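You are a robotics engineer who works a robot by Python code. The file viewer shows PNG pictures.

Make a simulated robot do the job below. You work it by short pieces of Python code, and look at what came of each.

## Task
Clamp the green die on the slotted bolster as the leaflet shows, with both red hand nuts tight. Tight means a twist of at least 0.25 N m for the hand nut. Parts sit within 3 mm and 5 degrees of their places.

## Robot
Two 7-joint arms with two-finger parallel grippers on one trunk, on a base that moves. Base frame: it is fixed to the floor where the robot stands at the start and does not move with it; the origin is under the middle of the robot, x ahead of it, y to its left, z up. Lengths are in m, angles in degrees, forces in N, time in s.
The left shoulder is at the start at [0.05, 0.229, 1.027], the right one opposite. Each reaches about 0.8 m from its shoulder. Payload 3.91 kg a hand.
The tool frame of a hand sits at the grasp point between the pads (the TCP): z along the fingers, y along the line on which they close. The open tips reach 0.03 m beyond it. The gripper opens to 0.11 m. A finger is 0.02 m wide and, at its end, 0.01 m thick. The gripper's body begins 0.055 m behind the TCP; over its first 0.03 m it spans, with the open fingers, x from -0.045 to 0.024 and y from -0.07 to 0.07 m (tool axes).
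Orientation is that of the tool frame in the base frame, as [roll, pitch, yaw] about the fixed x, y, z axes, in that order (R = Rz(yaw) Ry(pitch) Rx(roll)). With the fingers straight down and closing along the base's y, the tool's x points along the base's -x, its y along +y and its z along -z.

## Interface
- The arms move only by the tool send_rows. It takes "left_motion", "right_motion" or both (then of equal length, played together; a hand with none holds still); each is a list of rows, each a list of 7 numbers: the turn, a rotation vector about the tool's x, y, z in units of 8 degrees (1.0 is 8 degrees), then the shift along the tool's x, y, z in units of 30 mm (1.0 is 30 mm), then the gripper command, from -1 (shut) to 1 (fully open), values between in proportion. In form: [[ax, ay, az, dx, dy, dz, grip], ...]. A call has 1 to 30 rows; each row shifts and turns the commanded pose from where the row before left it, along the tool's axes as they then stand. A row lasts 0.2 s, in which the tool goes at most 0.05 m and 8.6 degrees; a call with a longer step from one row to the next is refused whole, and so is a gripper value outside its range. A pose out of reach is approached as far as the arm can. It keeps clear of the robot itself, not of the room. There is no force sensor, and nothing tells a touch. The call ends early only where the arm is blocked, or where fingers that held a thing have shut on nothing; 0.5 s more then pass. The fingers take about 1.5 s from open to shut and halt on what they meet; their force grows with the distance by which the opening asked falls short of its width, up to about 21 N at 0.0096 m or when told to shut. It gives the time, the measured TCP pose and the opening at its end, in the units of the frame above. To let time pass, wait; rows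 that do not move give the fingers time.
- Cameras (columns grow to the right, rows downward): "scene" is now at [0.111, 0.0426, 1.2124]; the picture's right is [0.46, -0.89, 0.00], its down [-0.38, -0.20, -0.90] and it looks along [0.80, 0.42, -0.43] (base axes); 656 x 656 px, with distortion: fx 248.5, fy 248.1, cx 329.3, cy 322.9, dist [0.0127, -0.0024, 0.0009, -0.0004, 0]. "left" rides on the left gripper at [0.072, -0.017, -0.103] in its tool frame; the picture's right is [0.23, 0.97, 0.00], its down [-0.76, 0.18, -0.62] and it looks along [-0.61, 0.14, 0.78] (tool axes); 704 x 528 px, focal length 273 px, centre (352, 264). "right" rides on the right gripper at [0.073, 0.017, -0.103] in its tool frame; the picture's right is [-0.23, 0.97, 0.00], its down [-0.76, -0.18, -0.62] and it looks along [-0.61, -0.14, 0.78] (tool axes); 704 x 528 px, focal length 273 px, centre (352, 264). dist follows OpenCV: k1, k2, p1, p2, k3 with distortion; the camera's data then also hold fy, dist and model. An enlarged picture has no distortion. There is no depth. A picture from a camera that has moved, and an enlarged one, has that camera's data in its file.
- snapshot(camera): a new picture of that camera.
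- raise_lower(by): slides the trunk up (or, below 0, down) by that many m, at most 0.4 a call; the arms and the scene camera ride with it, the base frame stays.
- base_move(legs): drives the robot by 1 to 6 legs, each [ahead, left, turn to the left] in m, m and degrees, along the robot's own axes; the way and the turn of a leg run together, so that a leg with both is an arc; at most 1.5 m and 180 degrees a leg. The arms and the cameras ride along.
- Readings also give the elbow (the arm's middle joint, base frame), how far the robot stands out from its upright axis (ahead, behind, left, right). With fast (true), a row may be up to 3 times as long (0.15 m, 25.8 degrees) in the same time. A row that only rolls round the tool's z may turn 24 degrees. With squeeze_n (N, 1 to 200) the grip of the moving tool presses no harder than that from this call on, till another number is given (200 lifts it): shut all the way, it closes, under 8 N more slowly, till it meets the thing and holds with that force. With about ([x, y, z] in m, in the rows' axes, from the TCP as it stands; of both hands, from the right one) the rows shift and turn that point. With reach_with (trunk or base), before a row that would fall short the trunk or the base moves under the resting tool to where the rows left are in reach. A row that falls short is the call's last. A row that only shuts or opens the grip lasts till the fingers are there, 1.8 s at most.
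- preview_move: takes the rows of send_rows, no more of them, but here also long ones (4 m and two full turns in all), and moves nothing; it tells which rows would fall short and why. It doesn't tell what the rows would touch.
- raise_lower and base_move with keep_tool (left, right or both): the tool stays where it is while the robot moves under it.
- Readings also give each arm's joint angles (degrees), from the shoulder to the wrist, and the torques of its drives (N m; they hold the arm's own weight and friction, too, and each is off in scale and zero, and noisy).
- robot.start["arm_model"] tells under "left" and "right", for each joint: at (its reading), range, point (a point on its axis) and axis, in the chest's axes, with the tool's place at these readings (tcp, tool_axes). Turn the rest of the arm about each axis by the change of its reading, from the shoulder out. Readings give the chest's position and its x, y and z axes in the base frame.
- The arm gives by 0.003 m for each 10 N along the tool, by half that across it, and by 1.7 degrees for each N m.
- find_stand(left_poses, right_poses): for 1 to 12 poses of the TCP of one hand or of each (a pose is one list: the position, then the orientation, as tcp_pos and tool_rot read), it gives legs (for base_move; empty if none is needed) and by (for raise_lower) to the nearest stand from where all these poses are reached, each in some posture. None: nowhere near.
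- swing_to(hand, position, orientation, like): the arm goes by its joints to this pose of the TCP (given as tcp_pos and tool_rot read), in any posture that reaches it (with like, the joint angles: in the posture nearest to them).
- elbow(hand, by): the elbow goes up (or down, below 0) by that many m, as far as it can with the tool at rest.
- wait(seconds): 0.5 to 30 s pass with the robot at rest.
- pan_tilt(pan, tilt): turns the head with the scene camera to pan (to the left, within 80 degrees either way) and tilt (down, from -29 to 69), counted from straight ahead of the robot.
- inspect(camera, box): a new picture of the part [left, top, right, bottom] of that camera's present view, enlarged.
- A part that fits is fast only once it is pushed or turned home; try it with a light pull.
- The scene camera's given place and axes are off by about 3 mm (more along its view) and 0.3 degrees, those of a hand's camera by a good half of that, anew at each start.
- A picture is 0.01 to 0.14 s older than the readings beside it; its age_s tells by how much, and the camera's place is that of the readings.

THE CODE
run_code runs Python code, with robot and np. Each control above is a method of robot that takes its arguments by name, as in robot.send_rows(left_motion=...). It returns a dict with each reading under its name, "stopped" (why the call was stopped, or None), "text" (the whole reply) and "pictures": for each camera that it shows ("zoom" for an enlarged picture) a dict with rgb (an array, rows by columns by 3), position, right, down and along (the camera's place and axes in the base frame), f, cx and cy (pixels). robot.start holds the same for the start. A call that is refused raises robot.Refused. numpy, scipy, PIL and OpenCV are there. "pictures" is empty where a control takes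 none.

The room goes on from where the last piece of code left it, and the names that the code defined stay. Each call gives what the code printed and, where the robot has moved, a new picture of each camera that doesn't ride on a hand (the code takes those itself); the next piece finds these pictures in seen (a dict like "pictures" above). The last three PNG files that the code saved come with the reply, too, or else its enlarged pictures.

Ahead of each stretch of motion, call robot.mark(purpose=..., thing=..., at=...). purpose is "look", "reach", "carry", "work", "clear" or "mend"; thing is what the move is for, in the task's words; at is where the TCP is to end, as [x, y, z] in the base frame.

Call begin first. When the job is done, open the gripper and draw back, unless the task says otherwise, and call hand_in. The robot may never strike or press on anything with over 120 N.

Request:
begin()

```text
The code runs in /workdir/runs/start0.
time: 0.0
left_tcp_pos: [0.363, 0.4587, 1.187]
left_tool_rot: [-179.9, 0.0, -180.0]
left_finger_gap: 0.1101
left_joint angles: [-7.8, 132.2, 26.9, 70.1, 127.8, -115.2, 2.1]
left_joint torques: [6.71, 8.75, 4.18, -3.48, 0.09, -0.07, 0.11]
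left_elbow: [0.0968, 0.4532, 1.2366]
right_tcp_pos: [0.4166, 0.0056, 1.1185]
right_tool_rot: [-180.0, -0.1, -180.0]
right_finger_gap: 0.11
right_joint angles: [117.2, 6.8, -74.0, 71.6, -68.2, 115.2, -106.3]
right_joint torques: [13.29, 1.87, 3.71, -2.3, 0.12, -0.04, 0.01]
right_elbow: [0.3233, -0.245, 1.1733]
trunk travel left (down, up): [-0.247, 0.256]
robot x, y, heading: [0.0001, -0.0012, 0.2]
stands out: [0.461, 0.295, 0.529, 0.314]
chest position: [-0.0002, -0.0008, 1.0264]
chest axes: [[1.0, 0.0, 0.0], [0.0, 1.0, 0.0], [0.0, 0.0, 1.0]]
head pan, tilt: [27.5, 25.2]
at 0 s; pictures: scene
```

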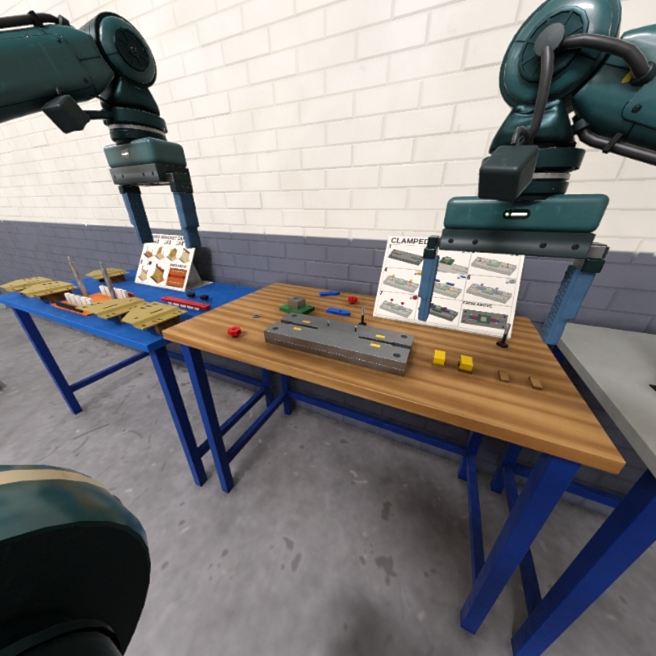

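```python
from PIL import Image
def sv(p,name):
    Image.fromarray(np.asarray(p['rgb']).astype(np.uint8)).save(name)
print(robot.start.keys())
print(robot.start['arm_model'])
r=robot.inspect(camera='scene',box=[365,220,535,350]); sv(r['pictures']['zoom'],'a.png'); print(r['text'])
r=robot.inspect(camera='scene',box=[210,260,430,400]); sv(r['pictures']['zoom'],'b.png')
r=robot.inspect(camera='scene',box=[400,300,570,420]); sv(r['pictures']['zoom'],'c.png')
print({k:v for k,v in r['pictures']['zoom'].items() if k!='rgb'}, r['pictures']['zoom']['rgb'].shape)
```

```text
dict_keys(['stopped', 'text', 'time', 'left_tcp_pos', 'left_tool_rot', 'left_finger_gap', 'left_joint angles', 'left_joint torques', 'left_elbow', 'right_tcp_pos', 'right_tool_rot', 'right_finger_gap', 'right_joint angles', 'right_joint torques', 'right_elbow', 'trunk travel left (down, up)', 'robot x, y, heading', 'stands out', 'chest position', 'chest axes', 'head pan, tilt', 'pictures', 'arm_model'])
{'left': {'at': [-7.8, 132.17, 26.88, 70.06, 127.78, -115.17, 2.06], 'range': [[-66.0, 170.0], [-23.0, 147.0], [-147.0, 147.0], [2.0, 144.0], [-164.0, 164.0], [-115.0, 115.0], [-172.0, 172.0]], 'point': [[0.05, 0.1646, 0.0], [0.05, 0.229, 0.0], [0.0585, 0.2979, 0.0619], [0.0968, 0.4527, 0.2104], [0.179, 0.4656, 0.2623], [0.3636, 0.4589, 0.349], [0.3636, 0.4588, 0.294]], 'axis': [[0.0, -1.0, 0.0], [0.9908, 0.0, -0.1357], [-0.0911, -0.7411, -0.6652], [0.3582, 0.5988, -0.7163], [-0.9045, 0.0326, -0.4252], [-0.0367, -0.9993, 0.0015], [0.0002, 0.0015, 1.0]], 'slides': [False, False, False, False, False, False, False], 'tcp': [0.3635, 0.4586, 0.159], 'tool_axes': [[-1.0, 0.0007, 0.0002], [0.0007, 1.0, -0.0015], [-0.0002, -0.0015, -1.0]]}, 'right': {'at': [117.19, 6.75, -73.96, 71.63, -68.15, 115.16, -106.3], 'range':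 [[-66.0, 170.0], [-23.0, 147.0], [-147.0, 147.0], [2.0, 144.0], [-164.0, 164.0], [-115.0, 115.0], [-172.0, 172.0]], 'point': [[0.05, -0.1646, 0.0], [0.05, -0.229, 0.0], [0.1322, -0.2399, 0.0422], [0.3233, -0.2464, 0.1466], [0.3646, -0.1712, 0.1942], [0.4164, 0.006, 0.2809], [0.4165, 0.006, 0.2259]], 'axis': [[0.0, -1.0, 0.0], [0.4569, 0.0, -0.8895], [0.8833, -0.1176, 0.4537], [-0.468, -0.2744, 0.84], [0.254, 0.8687, 0.4253], [-0.9598, 0.2807, -0.0001], [0.0001, 0.0001, -1.0]], 'slides': [False, False, False, False, False, False, False], 'tcp': [0.4165, 0.006, 0.0909], 'tool_axes': [[-1.0, 0.0, -0.0001], [0.0, 1.0, 0.0001], [0.0001, 0.0001, -1.0]]}}
3.89 times; it has an f, cx and cy of its own
{'position': array([0.111 , 0.0426, 1.2124]), 'right': array([ 0.4623, -0.8867,  0.    ]), 'down': array([-0.3779, -0.197 , -0.9046]), 'along': array([ 0.8022,  0.4183, -0.4262]), 'f': 969.0, 'cx': -274.9, 'cy': 183.8, 'age_s': 0.046} (656, 656, 3)
at 0 s; pictures: a.png, b.png, c.png
```

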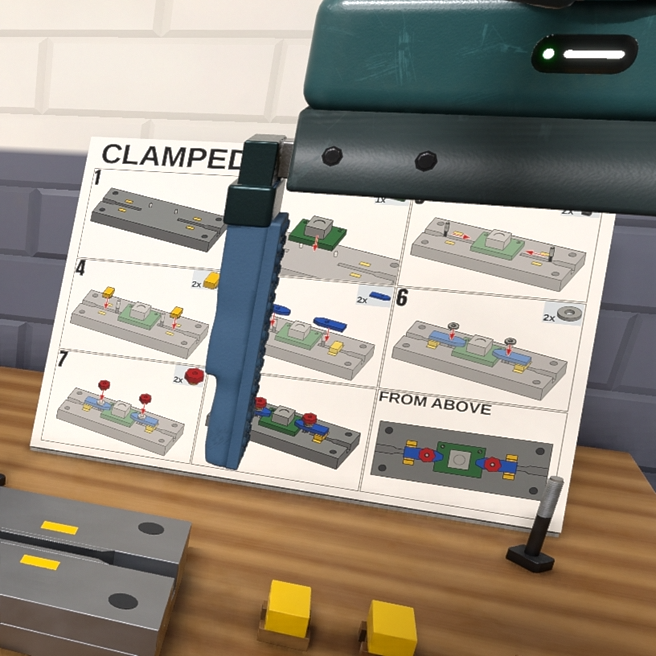

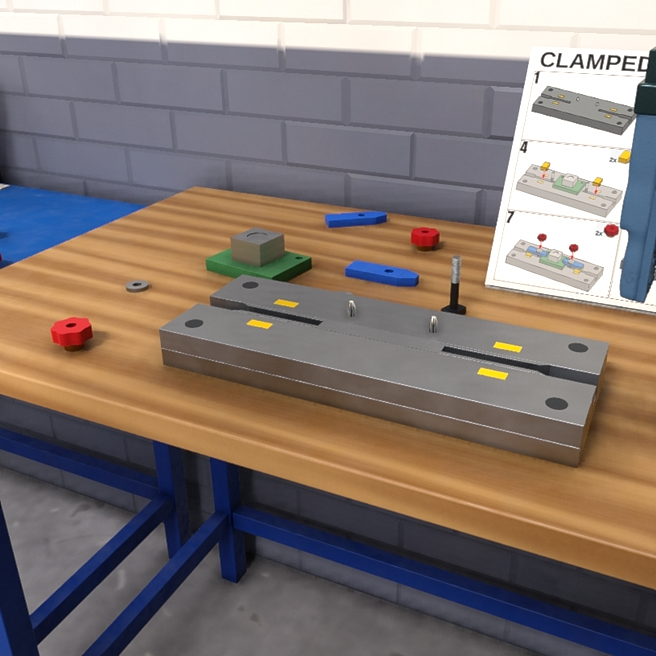

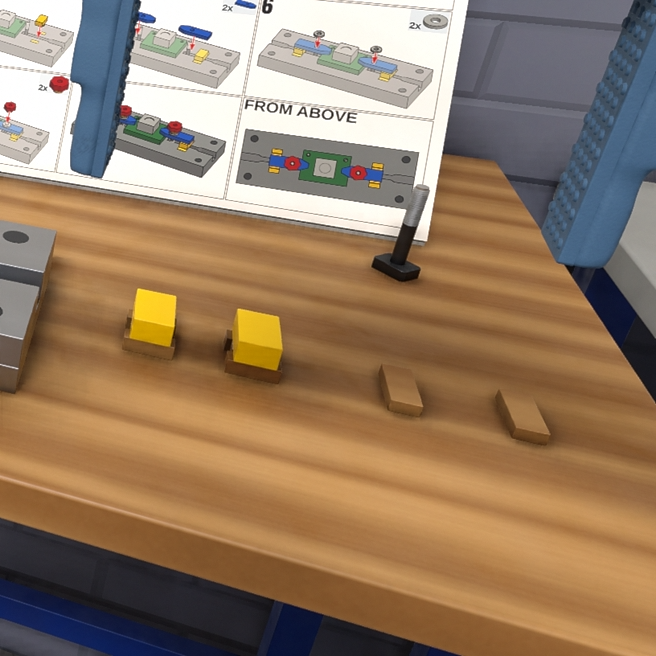

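```python
r=robot.snapshot(camera='left'); sv(r['pictures']['left'],'a.png'); L0=r['pictures']['left']
r=robot.snapshot(camera='right'); sv(r['pictures']['right'],'b.png'); R0=r['pictures']['right']
r=robot.snapshot(camera='scene'); S0=r['pictures']['scene']
print({k:v for k,v in S0.items() if k!='rgb'})
print({k:v for k,v in R0.items() if k!='rgb'})
r=robot.inspect(camera='scene',box=[445,275,525,355]); sv(r['pictures']['zoom'],'c.png'); print(r['text'])
```

```text
{'position': array([0.111 , 0.0426, 1.2124]), 'right': array([ 0.4623, -0.8867,  0.    ]), 'down': array([-0.3779, -0.197 , -0.9046]), 'along': array([ 0.8022,  0.4183, -0.4262]), 'f': 248.5, 'cx': 329.3, 'cy': 322.9, 'fy': 248.1, 'dist': array([ 0.0127, -0.0024,  0.0009, -0.0004,  0.    ]), 'model': 'radial', 'age_s': 0.046}
{'position': array([0.344 , 0.023 , 1.2208]), 'right': array([ 0.2282,  0.9737, -0.0014]), 'down': array([ 0.7608, -0.1774,  0.6243]), 'along': array([ 0.6076, -0.1436, -0.7811]), 'f': 272.6, 'cx': 352.0, 'cy': 264.0, 'age_s': 0.049}
8.20 times; it has an f, cx and cy of its own
at 0 s; pictures: a.png, b.png, c.png
```

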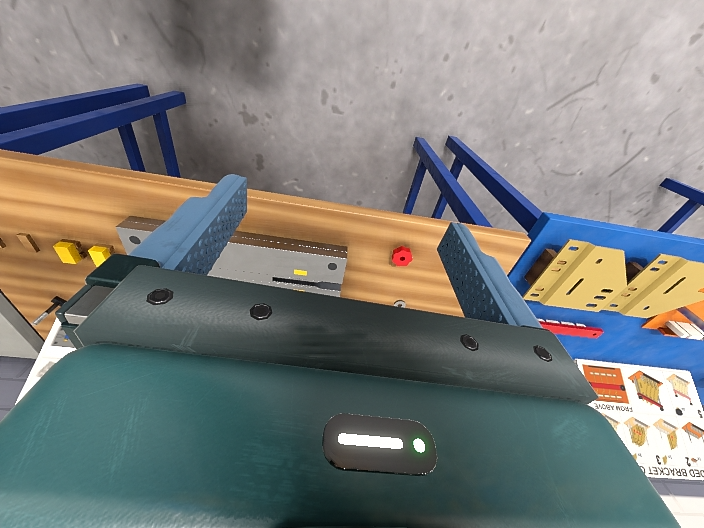

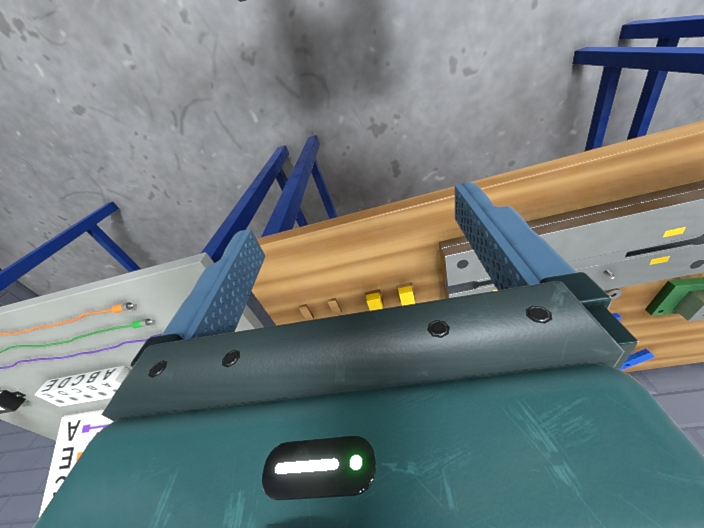

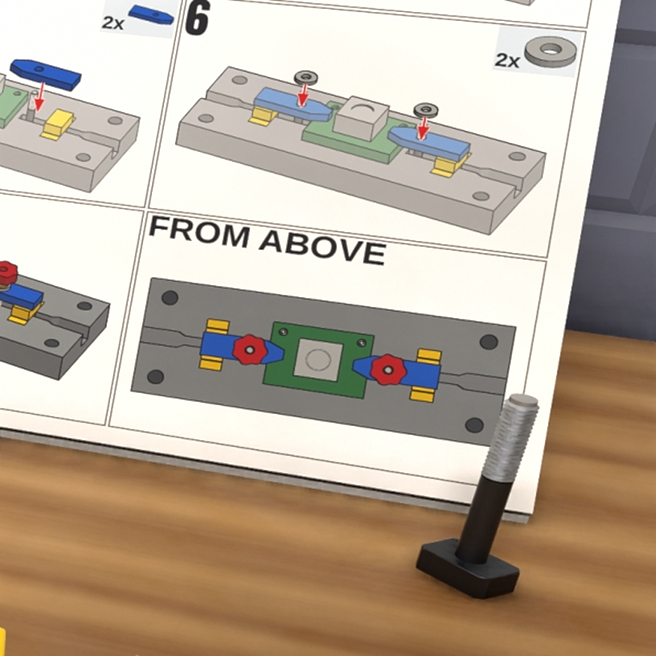

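```python
import cv2
from scipy.spatial.transform import Rotation as Rot
np.set_printoptions(precision=4,suppress=True)
def ray(p,u,v):
    f=p['f']; fy=p.get('fy',f)
    if 'dist' in p and p['dist'] is not None:
        K=np.array([[f,0,p['cx']],[0,fy,p['cy']],[0,0,1]])
        x,y=cv2.undistortPoints(np.array([[[u,v]]],float),K,np.array(p['dist'],float))[0,0]
    else:
        x=(u-p['cx'])/f; y=(v-p['cy'])/fy
    d=np.array(p['along'])+x*np.array(p['right'])+y*np.array(p['down'])
    return np.array(p['position']),d/np.linalg.norm(d)
def onz(p,u,v,z):
    o,d=ray(p,u,v); return o+d*(z-o[2])/d[2]
def tri(*obs):
    A=np.zeros((3,3));b=np.zeros(3);rs=[]
    for p,u,v in obs:
        o,d=ray(p,u,v);M=np.eye(3)-np.outer(d,d);A+=M;b+=M@o;rs.append((o,M))
    X=np.linalg.solve(A,b)
    return X,[round(float(np.linalg.norm(M@(X-o))),4) for o,M in rs]
def proj(p,X):
    X=np.array(X,float)-np.array(p['position'])
    z=X@np.array(p['along']);x=X@np.array(p['right'])/z;y=X@np.array(p['down'])/z
    if 'dist' in p and p['dist'] is not None:
        k1,k2,p1,p2,k3=p['dist'];r2=x*x+y*y;q=1+k1*r2+k2*r2*r2+k3*r2**3
        x,y=x*q+2*p1*x*y+p2*(r2+2*x*x),y*q+p1*(r2+2*y*y)+2*p2*x*y
    return np.stack([p['cx']+p['f']*x,p['cy']+p.get('fy',p['f'])*y],-1)
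def zoom(cam,box,name):
    r=robot.inspect(camera=cam,box=[int(round(b)) for b in box]); p=r['pictures']['zoom']
    if name: sv(p,name)
    return p
print(tri((S0,234,330),(L0,402,256)))
print(tri((S0,439,354),(L0,100,252),(R0,406,294)))
print(tri((S0,466,360),(L0,65,249),(R0,373,300)))
Z1=zoom('scene',[378,232,438,292],'a.png')
Z2=zoom('scene',[370,270,430,330],'b.png')
Z3=zoom('scene',[435,240,525,305],'c.png')
```

```text
(array([0.5709, 0.6051, 0.8744]), [0.0002, 0.0002])
(array([0.6993, 0.0421, 0.8749]), [0.0062, 0.0075, 0.0049])
(array([ 0.7033, -0.0179,  0.8748]), [0.0054, 0.0052, 0.0047])
at 0 s; pictures: a.png, b.png, c.png
```

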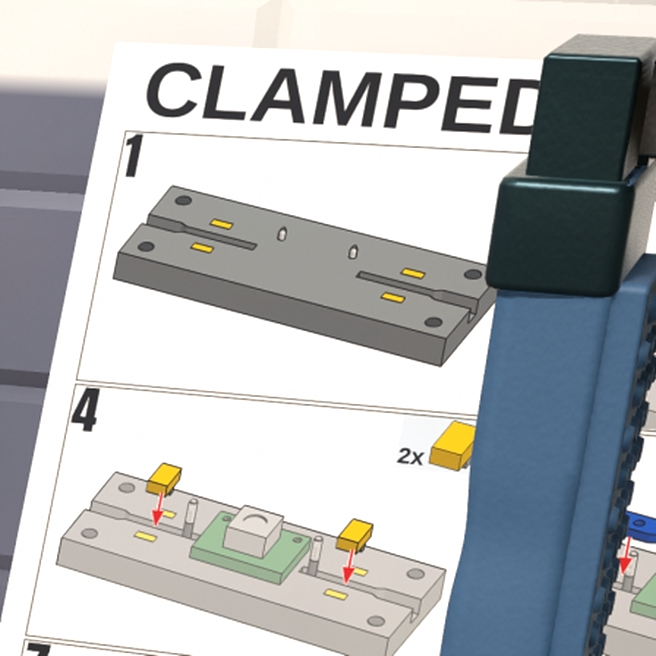

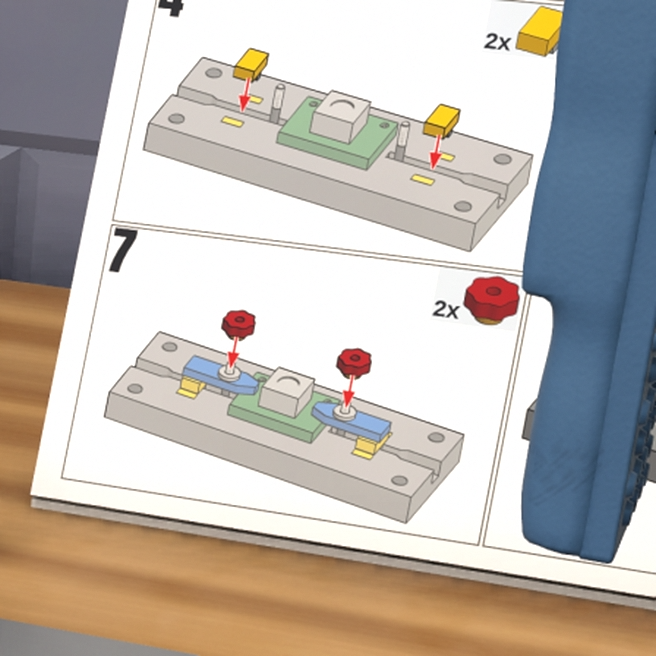

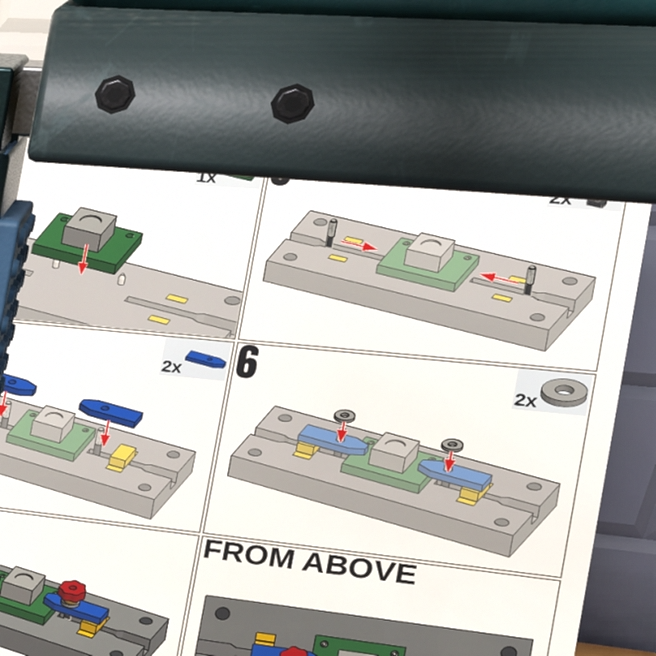

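```python
Z1=zoom('scene',[270,275,380,345],'a.png')
Z2=zoom('scene',[215,290,315,360],'b.png')
Z3=zoom('scene',[335,300,425,390],'c.png')
```

```text
at 0 s; pictures: a.png, b.png, c.png
```

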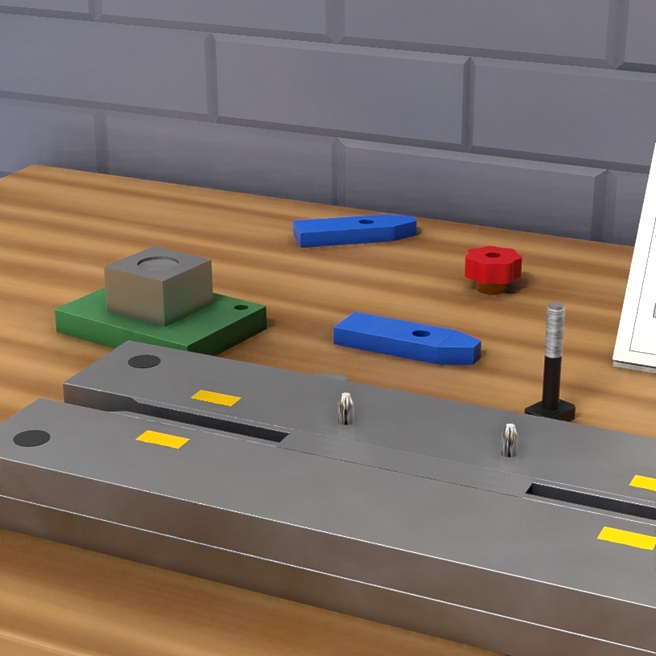

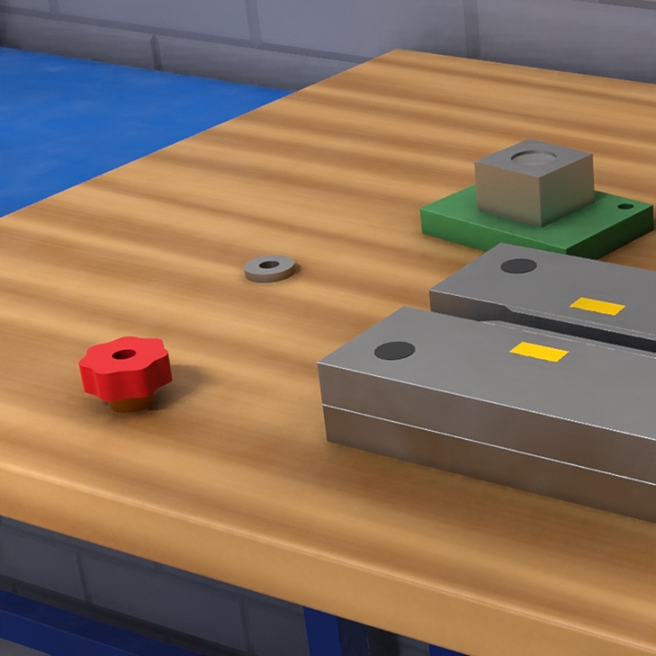

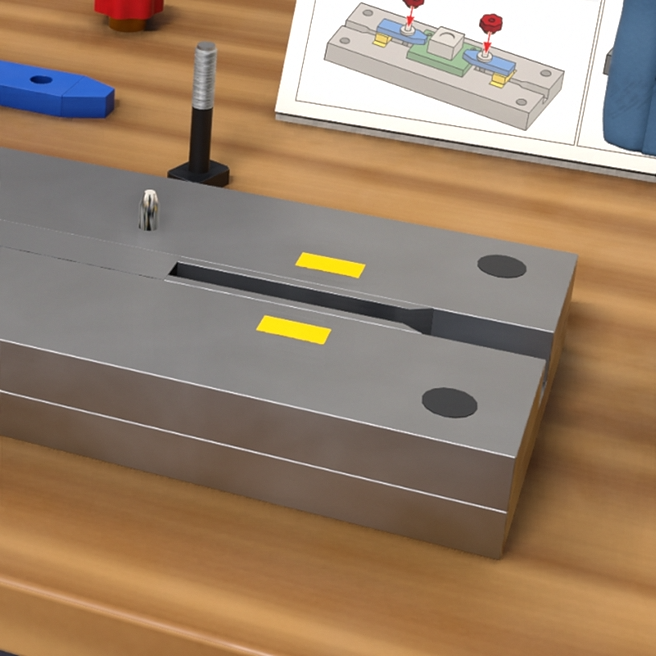

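```python
ZA,ZB,ZC=Z1,Z2,Z3
ZL=zoom('left',[260,220,420,330],'a.png')
ZR=zoom('right',[360,220,500,330],'b.png')
ZR2=zoom('right',[570,180,704,380],'c.png')
```

```text
at 0 s; pictures: a.png, b.png, c.png
```

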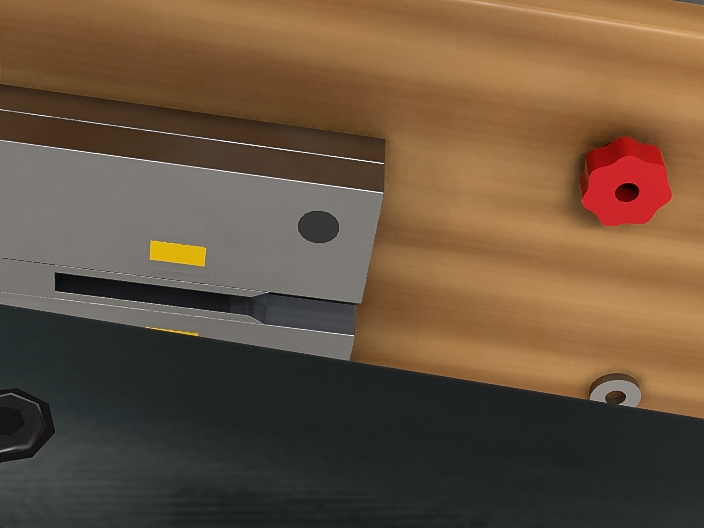

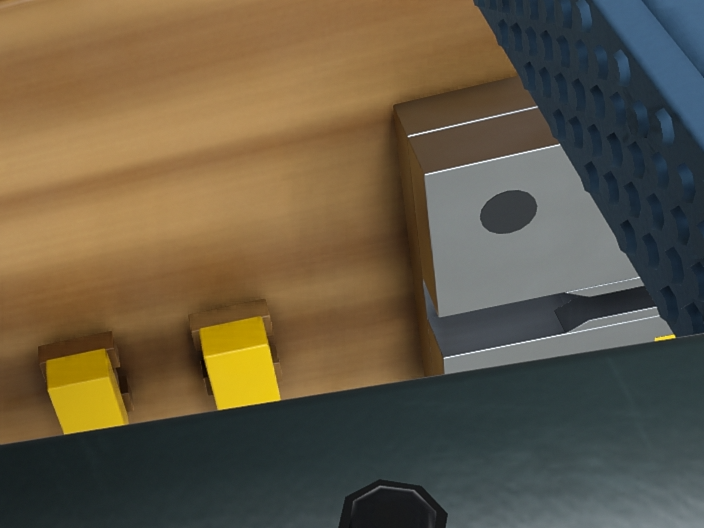

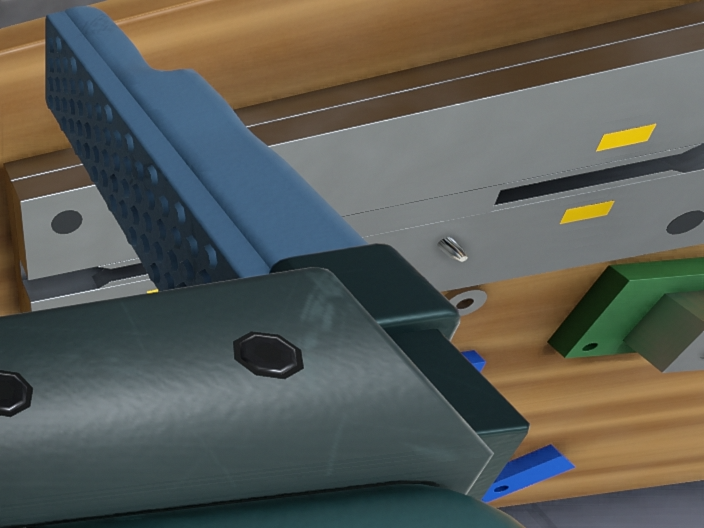

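```python
print('front-left dot',tri((ZB,394,350),(ZL,318,226)))
print('FL top corner',tri((ZB,318,363),(ZL,383,193)))
print('FL bottom corner',tri((ZB,327,440),(ZL,385,139)))
print('nut top',tri((ZB,123,354),(ZL,627,192)))
print('FL mark',tri((ZB,539,351),(ZL,178,253),(ZR2,626,137)))
print('washer',tri((ZB,269,264),(ZL,615,397)))
print('FR dot',tri((ZC,449,402),(ZR,508,211)))
print('FR top corner',tri((ZC,516,457),(ZR,425,174)))
print('FR bot corner',tri((ZC,501,558),(ZR,394,105)))
print('BL mark',tri((ZB,597,306),(ZR2,587,212)))
print('die hole',tri((ZB,625,206),(ZR2,590,346)))
```

```text
front-left dot (array([0.6111, 0.4795, 0.8915]), [0.0008, 0.0008])
FL top corner (array([0.5885, 0.503 , 0.8899]), [0.001, 0.001])
FL bottom corner (array([0.588 , 0.5031, 0.8515]), [0.0008, 0.0008])
nut top (array([0.5742, 0.6076, 0.8764]), [0.0012, 0.0012])
FL mark (array([0.6462, 0.4236, 0.8878]), [0.0033, 0.0021, 0.0038])
washer (array([0.7175, 0.6547, 0.8566]), [0.0007, 0.0007])
FR dot (array([0.653 , 0.1353, 0.8764]), [0.0016, 0.0016])
FR top corner (array([0.6306, 0.1082, 0.8763]), [0.0014, 0.0014])
FR bot corner (array([0.6299, 0.1078, 0.8366]), [0.0014, 0.0014])
BL mark (array([0.718 , 0.4426, 0.8753]), [0.0009, 0.0009])
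die hole (array([0.8932, 0.5349, 0.8499]), [0.0009, 0.0009])
at 0 s; pictures: none, as the robot has not moved
```

```python
def ortho(p,z,xr,yr,res=0.001,grid=0.05,name=None,R=None,o=None):
    # top view: picture up = +x, left = +y  (optionally in frame o,R)
    xs=np.arange(xr[1],xr[0],-res); ys=np.arange(yr[1],yr[0],-res)
    X,Y=np.meshgrid(xs,ys,indexing='ij'); P=np.stack([X,Y,np.full_like(X,z)],-1)
    if R is not None: P=P@R.T+o
    uv=proj(p,P).astype(np.float32)
    im=cv2.remap(np.asarray(p['rgb']).astype(np.uint8),uv[...,0],uv[...,1],cv2.INTER_CUBIC)
    if grid:
        ov=im.copy()
        for x in np.arange(np.ceil(xr[0]/grid)*grid,xr[1],grid):
            i=int(round((xr[1]-x)/res)); cv2.line(ov,(0,i),(im.shape[1],i),(0,255,255),1); cv2.putText(im,'%.3f'%x,(0,i-2),0,0.38,(255,255,255),1);cv2.putText(ov,'%.3f'%x,(0,i-2),0,0.38,(255,255,255),1)
        for y in np.arange(np.ceil(yr[0]/grid)*grid,yr[1],grid):
            j=int(round((yr[1]-y)/res)); cv2.line(ov,(j,0),(j,im.shape[0]),(0,255,255),1); cv2.putText(im,'%.3f'%y,(j+1,10),0,0.38,(255,255,255),1);cv2.putText(ov,'%.3f'%y,(j+1,10),0,0.38,(255,255,255),1)
        im=cv2.addWeighted(im,0.7,ov,0.3,0)
    if name: Image.fromarray(im).save(name)
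    return im
ortho(S0,0.85,(0.4,1.2),(-0.4,0.95),0.0013,0.1,'a.png')
for n,(p,u,v,z) in dict(FL=(ZB,318,363,.89),FR=(ZC,516,457,.89),BR=(ZC,577,255,.89),BL=(ZB,500,243,.89),pinL=(ZA,346,422,.89),pinR=(ZA,509,455,.89),dietop=(ZA,158,264,.90),strap1=(ZA,421,333,.862),strap2=(ZA,366,222,.862),nut2=(ZA,493,255,.876),bolt1=(ZA,551,408,.86),wash2=(ZA,333,380,.855)).items():
    print(n,onz(p,u,v,z))
for n,(u,v) in dict(tFL=(163,331),tFR=(626,461),tBR=(527,317),tBL=(276,282),leafL=(373,317),leafR=(511,339),bolt2=(502,345),b1=(439,362),b2=(466,369)).items(): print(n,onz(S0,u,v,.85))
for n,(u,v) in dict(legFL=(227,492),legFR=(468,632),leg3=(201,485),leg4=(520,655)).items(): print(n,onz(S0,u,v,0))
```

```text
FL [0.5868 0.5025 0.89  ]
FR [0.6101 0.1069 0.89  ]
BR [0.7568 0.1153 0.89  ]
BL [0.7345 0.5113 0.89  ]
pinL [0.6985 0.3532 0.89  ]
pinR [0.7025 0.2676 0.89  ]
dietop [0.8247 0.5513 0.9   ]
strap1 [0.8824 0.3978 0.862 ]
strap2 [1.0608 0.5274 0.862 ]
nut2 [0.9994 0.3993 0.876 ]
bolt1 [0.8215 0.2895 0.86  ]
wash2 [0.8086 0.42   0.855 ]
tFL [0.4952 0.8402 0.85  ]
tFR [ 0.5594 -0.246   0.85  ]
tBR [ 1.1659 -0.2067  0.85  ]
tBL [1.1119 0.8805 0.85  ]
leafL [0.9103 0.2818 0.85  ]
leafR [ 0.945  -0.1365  0.85  ]
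bolt2 [ 0.8907 -0.1094  0.85  ]
b1 [0.7146 0.0406 0.85  ]
b2 [ 0.7131 -0.021   0.85  ]
legFL [0.53  0.799 0.   ]
legFR [ 0.5806 -0.2026  0.    ]
leg3 [0.4962 0.9349 0.    ]
leg4 [ 0.6032 -0.3401  0.    ]
at 0 s; pictures: a.png
```

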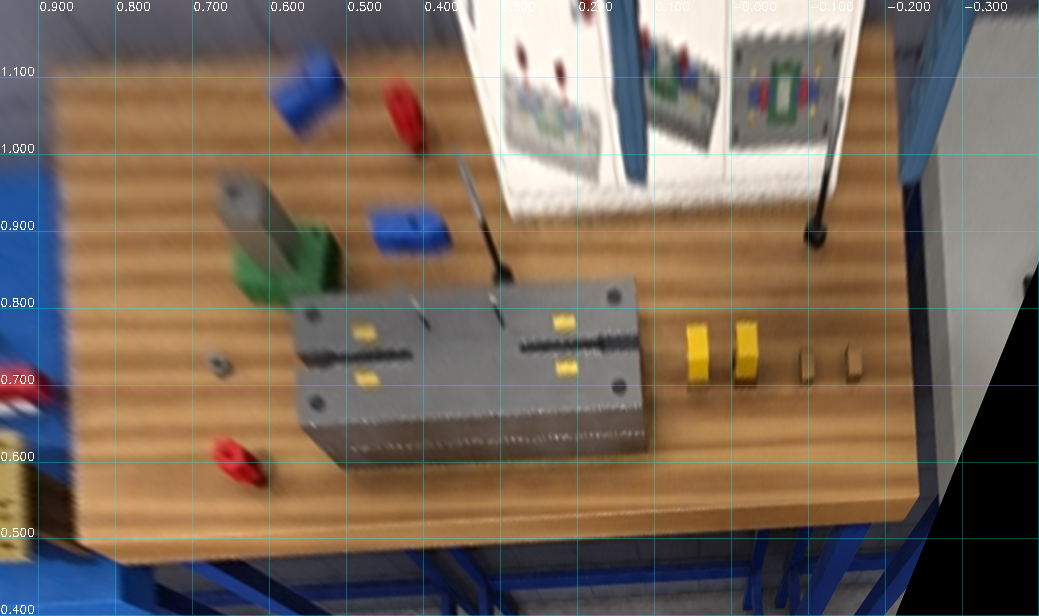

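```python
from scipy.optimize import least_squares
AM=robot.start['arm_model']
def fk(h,q,full=False):
    m=AM[h];R=np.eye(3);t=np.zeros(3);pts=[]
    for i in range(7):
        a=np.array(m['axis'][i]);a/=np.linalg.norm(a);p=np.array(m['point'][i])
        pts.append(R@p+t)
        Ri=cv2.Rodrigues(a*np.radians(q[i]-m['at'][i]))[0]
        t=R@(p-Ri@p)+t;R=R@Ri
    P=R@np.array(m['tcp'])+t;RR=R@np.array(m['tool_axes']).T
    return (P,RR,pts) if full else (P,RR)
for h in('left','right'):
    P,RR,pts=fk(h,np.zeros(7),True);print(h,P,RR,np.array(pts))
def Rdown(yaw,tilt=0):
    # yaw 0: closing along y, camera on the robot's side. tilt>0: fingers point away from the camera side
    return Rot.from_euler('z',yaw,degrees=True).as_matrix()@Rot.from_euler('y',-tilt,degrees=True).as_matrix()@np.diag([-1.,1,-1])
def rpy(R): return [float(a) for a in Rot.from_matrix(R).as_euler('xyz',degrees=True)]
def Rof(e): return Rot.from_euler('xyz',e,degrees=True).as_matrix()
def pose(P,R): return [float(a) for a in P]+rpy(R)
print(Rdown(0,20))
Lp=[pose([.825,.551,.90],Rdown(0)),pose([.672,.309,.94],Rdown(3)),pose([.574,.607,.89],Rdown(0)),pose([1.06,.527,.885],Rdown(30)),pose([1.0,.4,.89],Rdown(0))]
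Rp=[pose([.89,-.11,.92],Rdown(0)),pose([.714,.04,.89],Rdown(0)),pose([.676,.23,.98],Rdown(0))]
print(robot.find_stand(left_poses=Lp,right_poses=Rp)['text'])
print(robot.find_stand(left_poses=Lp[:3],right_poses=Rp)['text'])
```

```text
left [ 0.0498  0.229  -0.8001] [[-1.     -0.     -0.0001]
 [-0.      1.      0.0001]
 [ 0.0001  0.0001 -1.    ]] [[ 0.05    0.1646  0.    ]
 [ 0.05    0.229   0.    ]
 [ 0.05    0.2291 -0.093 ]
 [ 0.0699  0.229  -0.31  ]
 [ 0.0499  0.229  -0.406 ]
 [ 0.0498  0.229  -0.6101]
 [ 0.0498  0.229  -0.6651]]
right [ 0.0499 -0.229  -0.8   ] [[-1.     -0.0001 -0.    ]
 [-0.0001  1.     -0.0001]
 [ 0.     -0.0001 -1.    ]] [[ 0.05   -0.1646  0.    ]
 [ 0.05   -0.229   0.    ]
 [ 0.05   -0.229  -0.093 ]
 [ 0.0699 -0.229  -0.31  ]
 [ 0.0499 -0.2291 -0.406 ]
 [ 0.0499 -0.2291 -0.61  ]
 [ 0.0499 -0.229  -0.665 ]]
[[-0.9397  0.      0.342 ]
 [ 0.      1.      0.    ]
 [-0.342   0.     -0.9397]]
legs: None
by: None
legs: [[0.375, 0.075, 0.0]]
by: 0.0
at 0 s; pictures: scene
```

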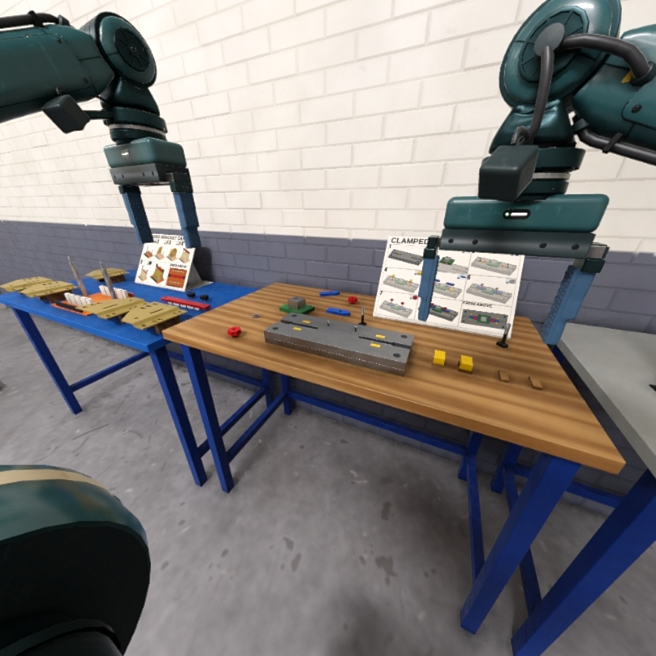

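```python
robot.mark(purpose='look',thing='slotted bolster and the way to it',at=[0.4166,0.0056,1.1185])
r=robot.pan_tilt(pan=0,tilt=52);print(r['text'])
```

```text
time: 1.3
left_tcp_pos: [0.363, 0.4587, 1.187]
left_tool_rot: [-179.9, 0.0, -180.0]
left_finger_gap: 0.1101
left_joint angles: [-7.8, 132.2, 26.9, 70.1, 127.8, -115.2, 2.1]
left_joint torques: [6.62, 8.62, 4.28, -3.69, 0.07, -0.12, 0.08]
left_elbow: [0.0968, 0.4532, 1.2366]
right_tcp_pos: [0.4166, 0.0056, 1.1185]
right_tool_rot: [-180.0, -0.1, -180.0]
right_finger_gap: 0.11
right_joint angles: [117.2, 6.8, -74.0, 71.6, -68.2, 115.2, -106.3]
right_joint torques: [13.25, 1.74, 3.76, -2.41, 0.11, -0.05, 0.01]
right_elbow: [0.3233, -0.245, 1.1733]
trunk travel left (down, up): [-0.247, 0.256]
robot x, y, heading: [0.0001, -0.0012, 0.2]
stands out: [0.461, 0.295, 0.529, 0.314]
chest position: [-0.0002, -0.0008, 1.0264]
chest axes: [[1.0, 0.0, 0.0], [0.0, 1.0, 0.0], [0.0, 0.0, 1.0]]
head pan, tilt: [0.0, 52.0]
at 1 s; pictures: scene
```

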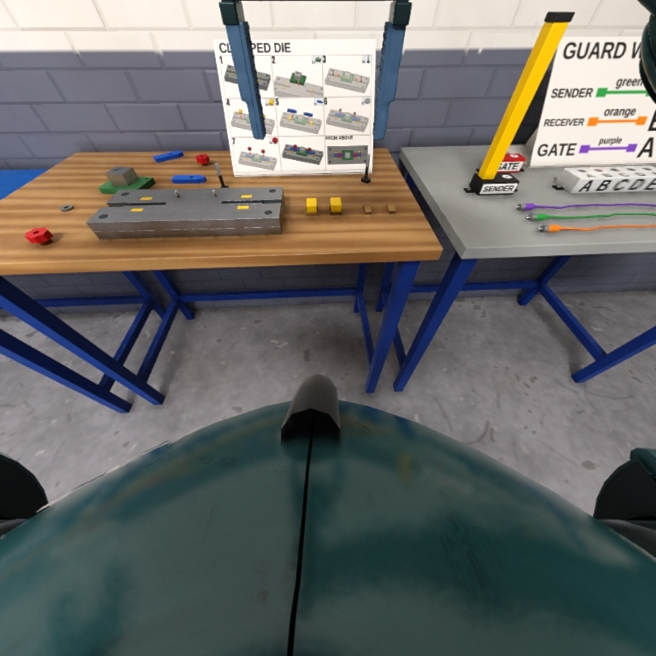

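```python
ST=r
S1=seen['scene'];print({k:v for k,v in S1.items() if k!='rgb'})
def cur(h,s=None):
    s=s or ST
    return np.array(s[h+'_tcp_pos'],float),Rof(s[h+'_tool_rot'])
def rows_from(P0,R0,seq):
    out=[]
    for P,R,g in seq:
        d=R0.T@(np.array(P)-P0)/0.03;a=Rot.from_matrix(R0.T@R).as_rotvec(degrees=True)/8
        out.append([float(x) for x in (*a,*d,g)]);P0,R0=np.array(P,float),R
    return out
P0,R0_=cur('right')
for z in (0.85,0.7,0.55):
    seq=[([0.40,0,z],Rdown(180-90),1)]+[([x,0,z],Rdown(90),1) for x in np.arange(0.38,0.05,-0.02)]
    try:
        rr=robot.preview_move(right_motion=rows_from(P0,R0_,seq));print(z,rr['text'])
    except Exception as e: print(e)
Z1=zoom('scene',[268,50,328,110],'a.png')
Z2=zoom('scene',[272,105,332,172],'b.png')
Z3=zoom('scene',[318,48,378,108],'c.png')
```

```text
{'position': array([0.1044, 0.    , 1.1726]), 'right': array([ 0.0006, -1.    ,  0.    ]), 'down': array([-0.7881, -0.0005, -0.6156]), 'along': array([ 0.6156,  0.0004, -0.7881]), 'f': 248.5, 'cx': 329.3, 'cy': 322.9, 'fy': 248.1, 'dist': array([ 0.0127, -0.0024,  0.0009, -0.0004,  0.    ]), 'model': 'radial', 'age_s': 0.039}
0.85 right hand would fall short: row 1, 2, 3, 4, 12, 13, 14, 15, 16, 17, 18 (row 1: joint 7 at its end (1 is at the shoulder); short by 0.039 m and 13.0 degrees; no clear posture reaches the last pose from here; it does with the base -0.2 m ahead and 0.0 to the left; with reach_with the robot looks for a place from which the rows are in reach)
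0.7 right hand would fall short: row 1, 2, 3, 13, 14, 15, 16, 17, 18 (row 1: joint 7 at its end (1 is at the shoulder); short by 0.059 m and 13.0 degrees; no clear posture reaches the last pose from here; it does with the base -0.2 m ahead and 0.0 to the left; with reach_with the robot looks for a place from which the rows are in reach)
0.55 right hand would fall short: row 1, 2, 3, 7, 8, 9, 10, 11, 12, 13, 14, 15, 16, 17, 18 (row 1: joint 7 at its end (1 is at the shoulder); short by 0.082 m and 13.0 degrees; no clear posture reaches the last pose from here; it does with the base 0.3 m ahead and 0.0 to the left; with reach_with the robot looks for a place from which the rows are in reach)
at 1 s; pictures: scene, a.png, b.png, c.png
```

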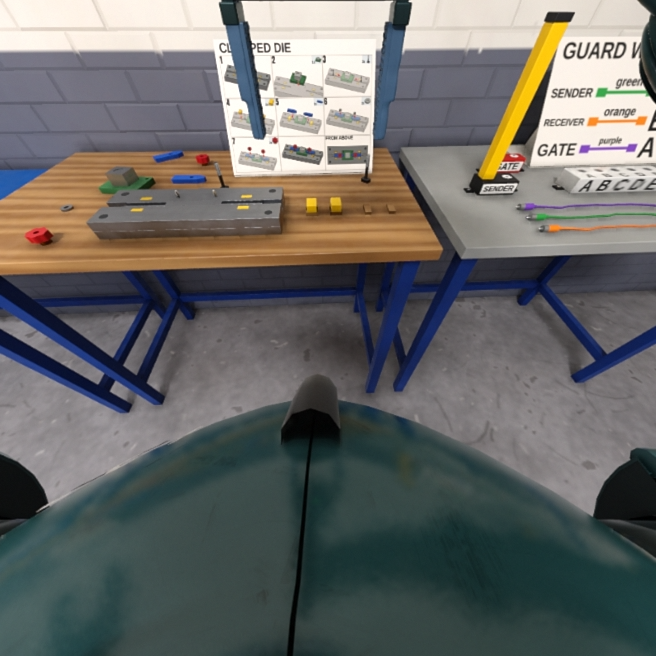

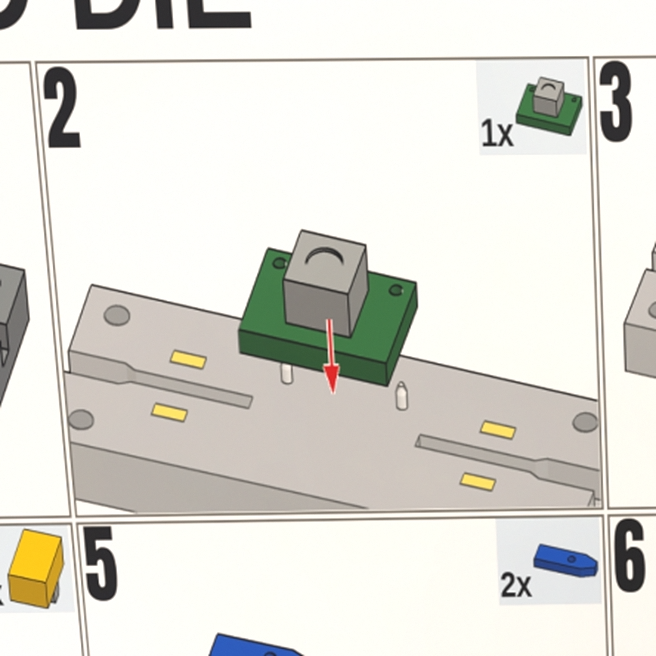

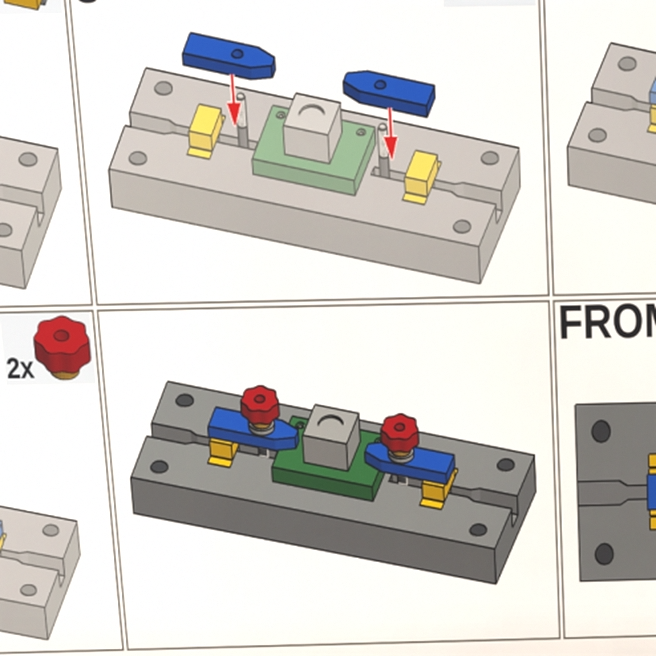

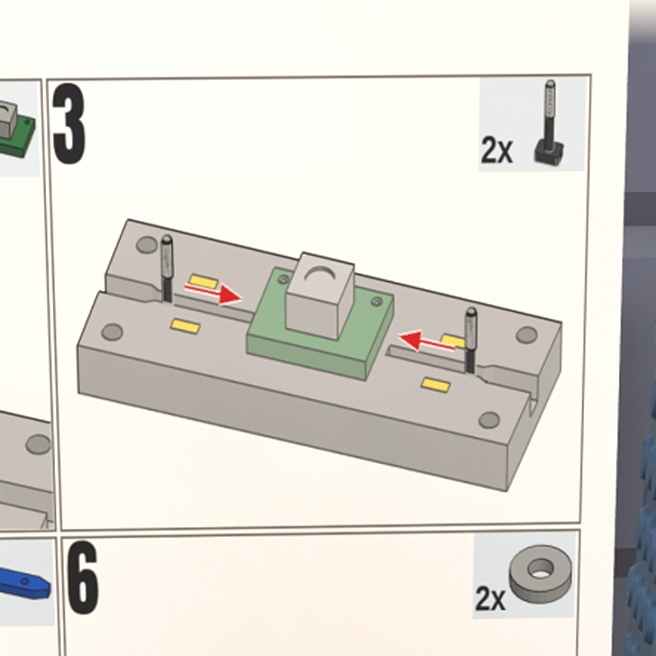

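```python
def interp(P0,R0,P1,R1,n):
    rv=Rot.from_matrix(R0.T@R1).as_rotvec()
    return [(P0+(np.array(P1)-P0)*k/n,R0@Rot.from_rotvec(rv*k/n).as_matrix(),1) for k in range(1,n+1)]
for z in (0.95,0.85,0.75,0.68,0.62,0.55,0.48,0.42):
    xs=np.arange(0.32,0.09,-0.01)
    seq=interp(P0,R0_,[0.36,-0.0,z],Rdown(-90),6)+[([x,0,z],Rdown(-90),1) for x in xs]
    try:
        rr=robot.preview_move(right_motion=rows_from(P0,R0_,seq));print(z,rr['text'][:260])
    except Exception as e: print(e)
ZT=zoom('scene',[320,128,374,182],'a.png')
```

```text
0.95 right hand would fall short: row 19, 20, 21, 22, 23, 24, 25, 26, 27, 28, 29 (row 19: the arm would meet the robot's body; short by 0.011 m and 0.0 degrees; no clear posture reaches the last pose from here; it does with the base -0.1 m ahead and 0.0 to the left
0.85 right hand would fall short: row 20, 21, 22, 23, 24, 25, 26, 27, 28, 29 (row 20: the arm would meet the robot's body; short by 0.01 m and 0.0 degrees; no clear posture reaches the last pose from here; it does with the base -0.1 m ahead and 0.0 to the left; wit
0.75 right hand would fall short: row 22, 23, 24, 25, 26, 27, 28, 29 (row 22: the arm would meet the robot's body; short by 0.006 m and 0.0 degrees; no clear posture reaches the last pose from here; it does with the base -0.1 m ahead and 0.0 to the left; with reach
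0.68 right hand would fall short: row 17, 18, 19, 20, 21, 22, 23, 24, 25, 26, 27, 28, 29 (row 17: the arm would meet the robot's body; short by 0.008 m and 0.0 degrees; no clear posture reaches the last pose from here; it does with the base -0.1 m ahead and 0.0 to 
0.62 right hand would fall short: row 17, 18, 19, 20, 21, 22, 23, 24, 25, 26, 27, 28, 29 (row 17: the arm would meet the robot's body; short by 0.013 m and 0.0 degrees; no clear posture reaches the last pose from here; it does with the base -0.141 m ahead and 0.141
0.55 right hand would fall short: row 11, 12, 13, 14, 15, 16, 17, 18, 19, 20, 21, 22, 23, 24, 25, 26, 27, 28, 29 (row 11: the arm would meet the robot's body; short by 0.011 m and 0.0 degrees; no clear posture reaches the last pose from here; it does with the base 
0.48 right hand would fall short: row 11, 12, 13, 14, 15, 16, 17, 18, 19, 20, 21, 22, 23, 24, 25, 26, 27, 28, 29 (row 11: the arm would meet the robot's body; short by 0.009 m and 0.0 degrees; no clear posture reaches the last pose from here; it does with the base 
0.42 right hand would fall short: row 6, 7, 8, 9, 10, 11, 12, 13, 14, 15, 16, 17, 18, 19, 20, 21, 22, 23, 24, 25, 26, 27, 28, 29 (row 6: the arm would meet the robot's body; short by 0.058 m and 7.0 degrees; no clear posture reaches the last pose from here; it does
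at 1 s; pictures: scene, a.png
```

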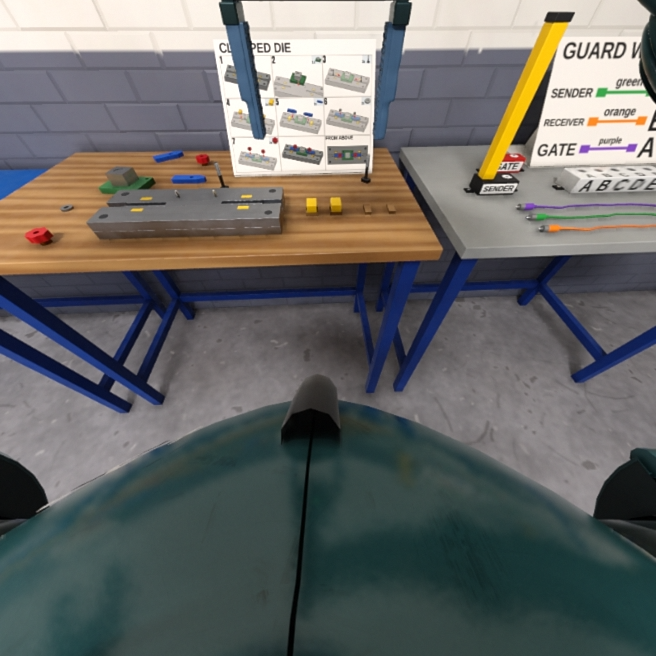

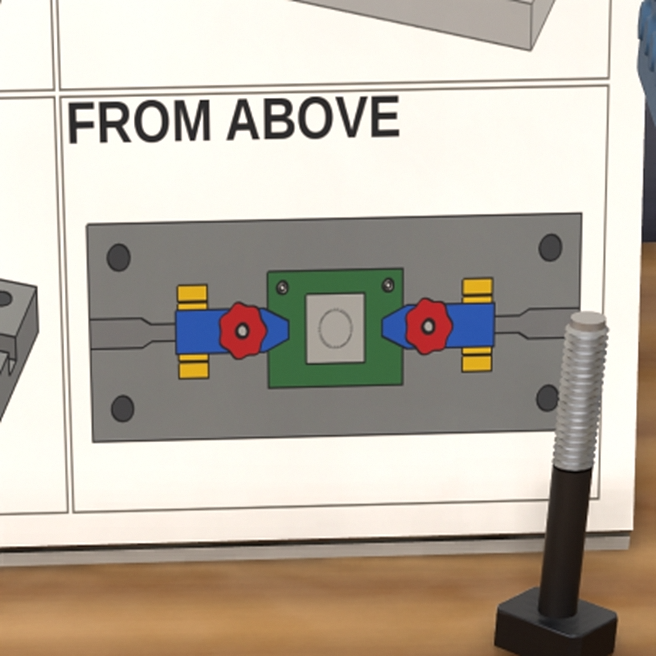

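```python
robot.mark(purpose='reach',thing='green die and slotted bolster',at=[0.67,0.77,1.357])
r=robot.raise_lower(by=0.17)
r=robot.base_move(legs=[[0.345,0.275,3.3]]);print(r['stopped'])
ST=robot.pan_tilt(pan=0,tilt=34);print(ST['text'])
```

```text
None
time: 8.5
left_tcp_pos: [0.6734, 0.7642, 1.3563]
left_tool_rot: [-179.9, -0.1, -176.5]
left_finger_gap: 0.1101
left_joint angles: [-7.8, 132.1, 26.9, 70.1, 127.7, -115.2, 2.1]
left_joint torques: [6.77, 8.86, 4.14, -3.26, 0.02, -0.07, 0.09]
left_elbow: [0.4077, 0.7415, 1.4061]
right_tcp_pos: [0.7541, 0.3163, 1.2873]
right_tool_rot: [-179.9, 0.1, -176.4]
right_finger_gap: 0.11
right_joint angles: [117.2, 6.8, -73.9, 71.7, -68.1, 115.1, -106.2]
right_joint torques: [13.3, 1.63, 3.76, -2.43, 0.11, -0.03, 0.01]
right_elbow: [0.6784, 0.058, 1.3425]
trunk travel left (down, up): [-0.417, 0.086]
robot x, y, heading: [0.3372, 0.2868, 3.7]
stands out: [0.461, 0.295, 0.529, 0.314]
chest position: [0.3391, 0.283, 1.1974]
chest axes: [[0.9981, 0.0622, 0.0], [-0.0622, 0.9981, 0.0], [0.0, 0.0, 1.0]]
head pan, tilt: [0.0, 34.0]
at 8 s; pictures: scene
```

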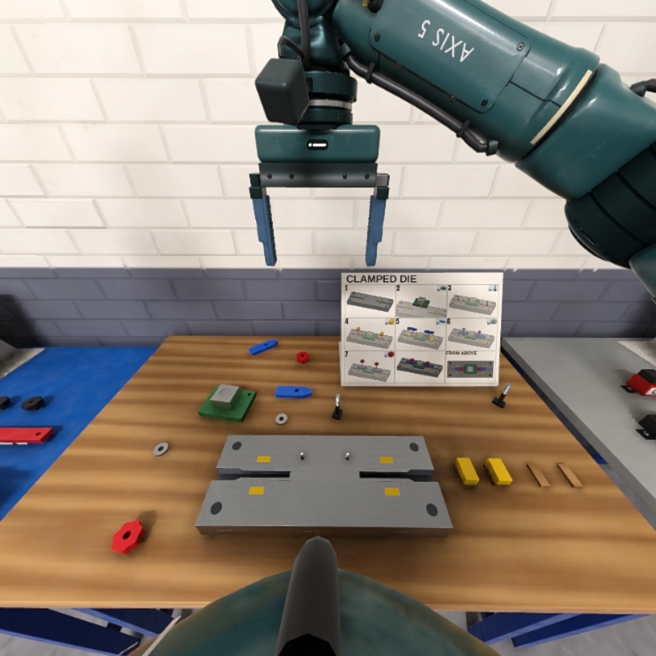

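```python
S2=seen['scene'];print({k:v for k,v in S2.items() if k!='rgb'})
B1=zoom('scene',[188,415,328,545],'a.png')
B2=zoom('scene',[322,415,462,545],'b.png')
B3=zoom('scene',[190,370,262,430],'c.png')
```

```text
{'position': array([0.4567, 0.2907, 1.3685]), 'right': array([ 0.0627, -0.998 ,  0.    ]), 'down': array([-0.5585, -0.0351, -0.8288]), 'along': array([ 0.8271,  0.0519, -0.5596]), 'f': 248.5, 'cx': 329.3, 'cy': 322.9, 'fy': 248.1, 'dist': array([ 0.0127, -0.0024,  0.0009, -0.0004,  0.    ]), 'model': 'radial', 'age_s': 0.031}
at 8 s; pictures: a.png, b.png, c.png
```

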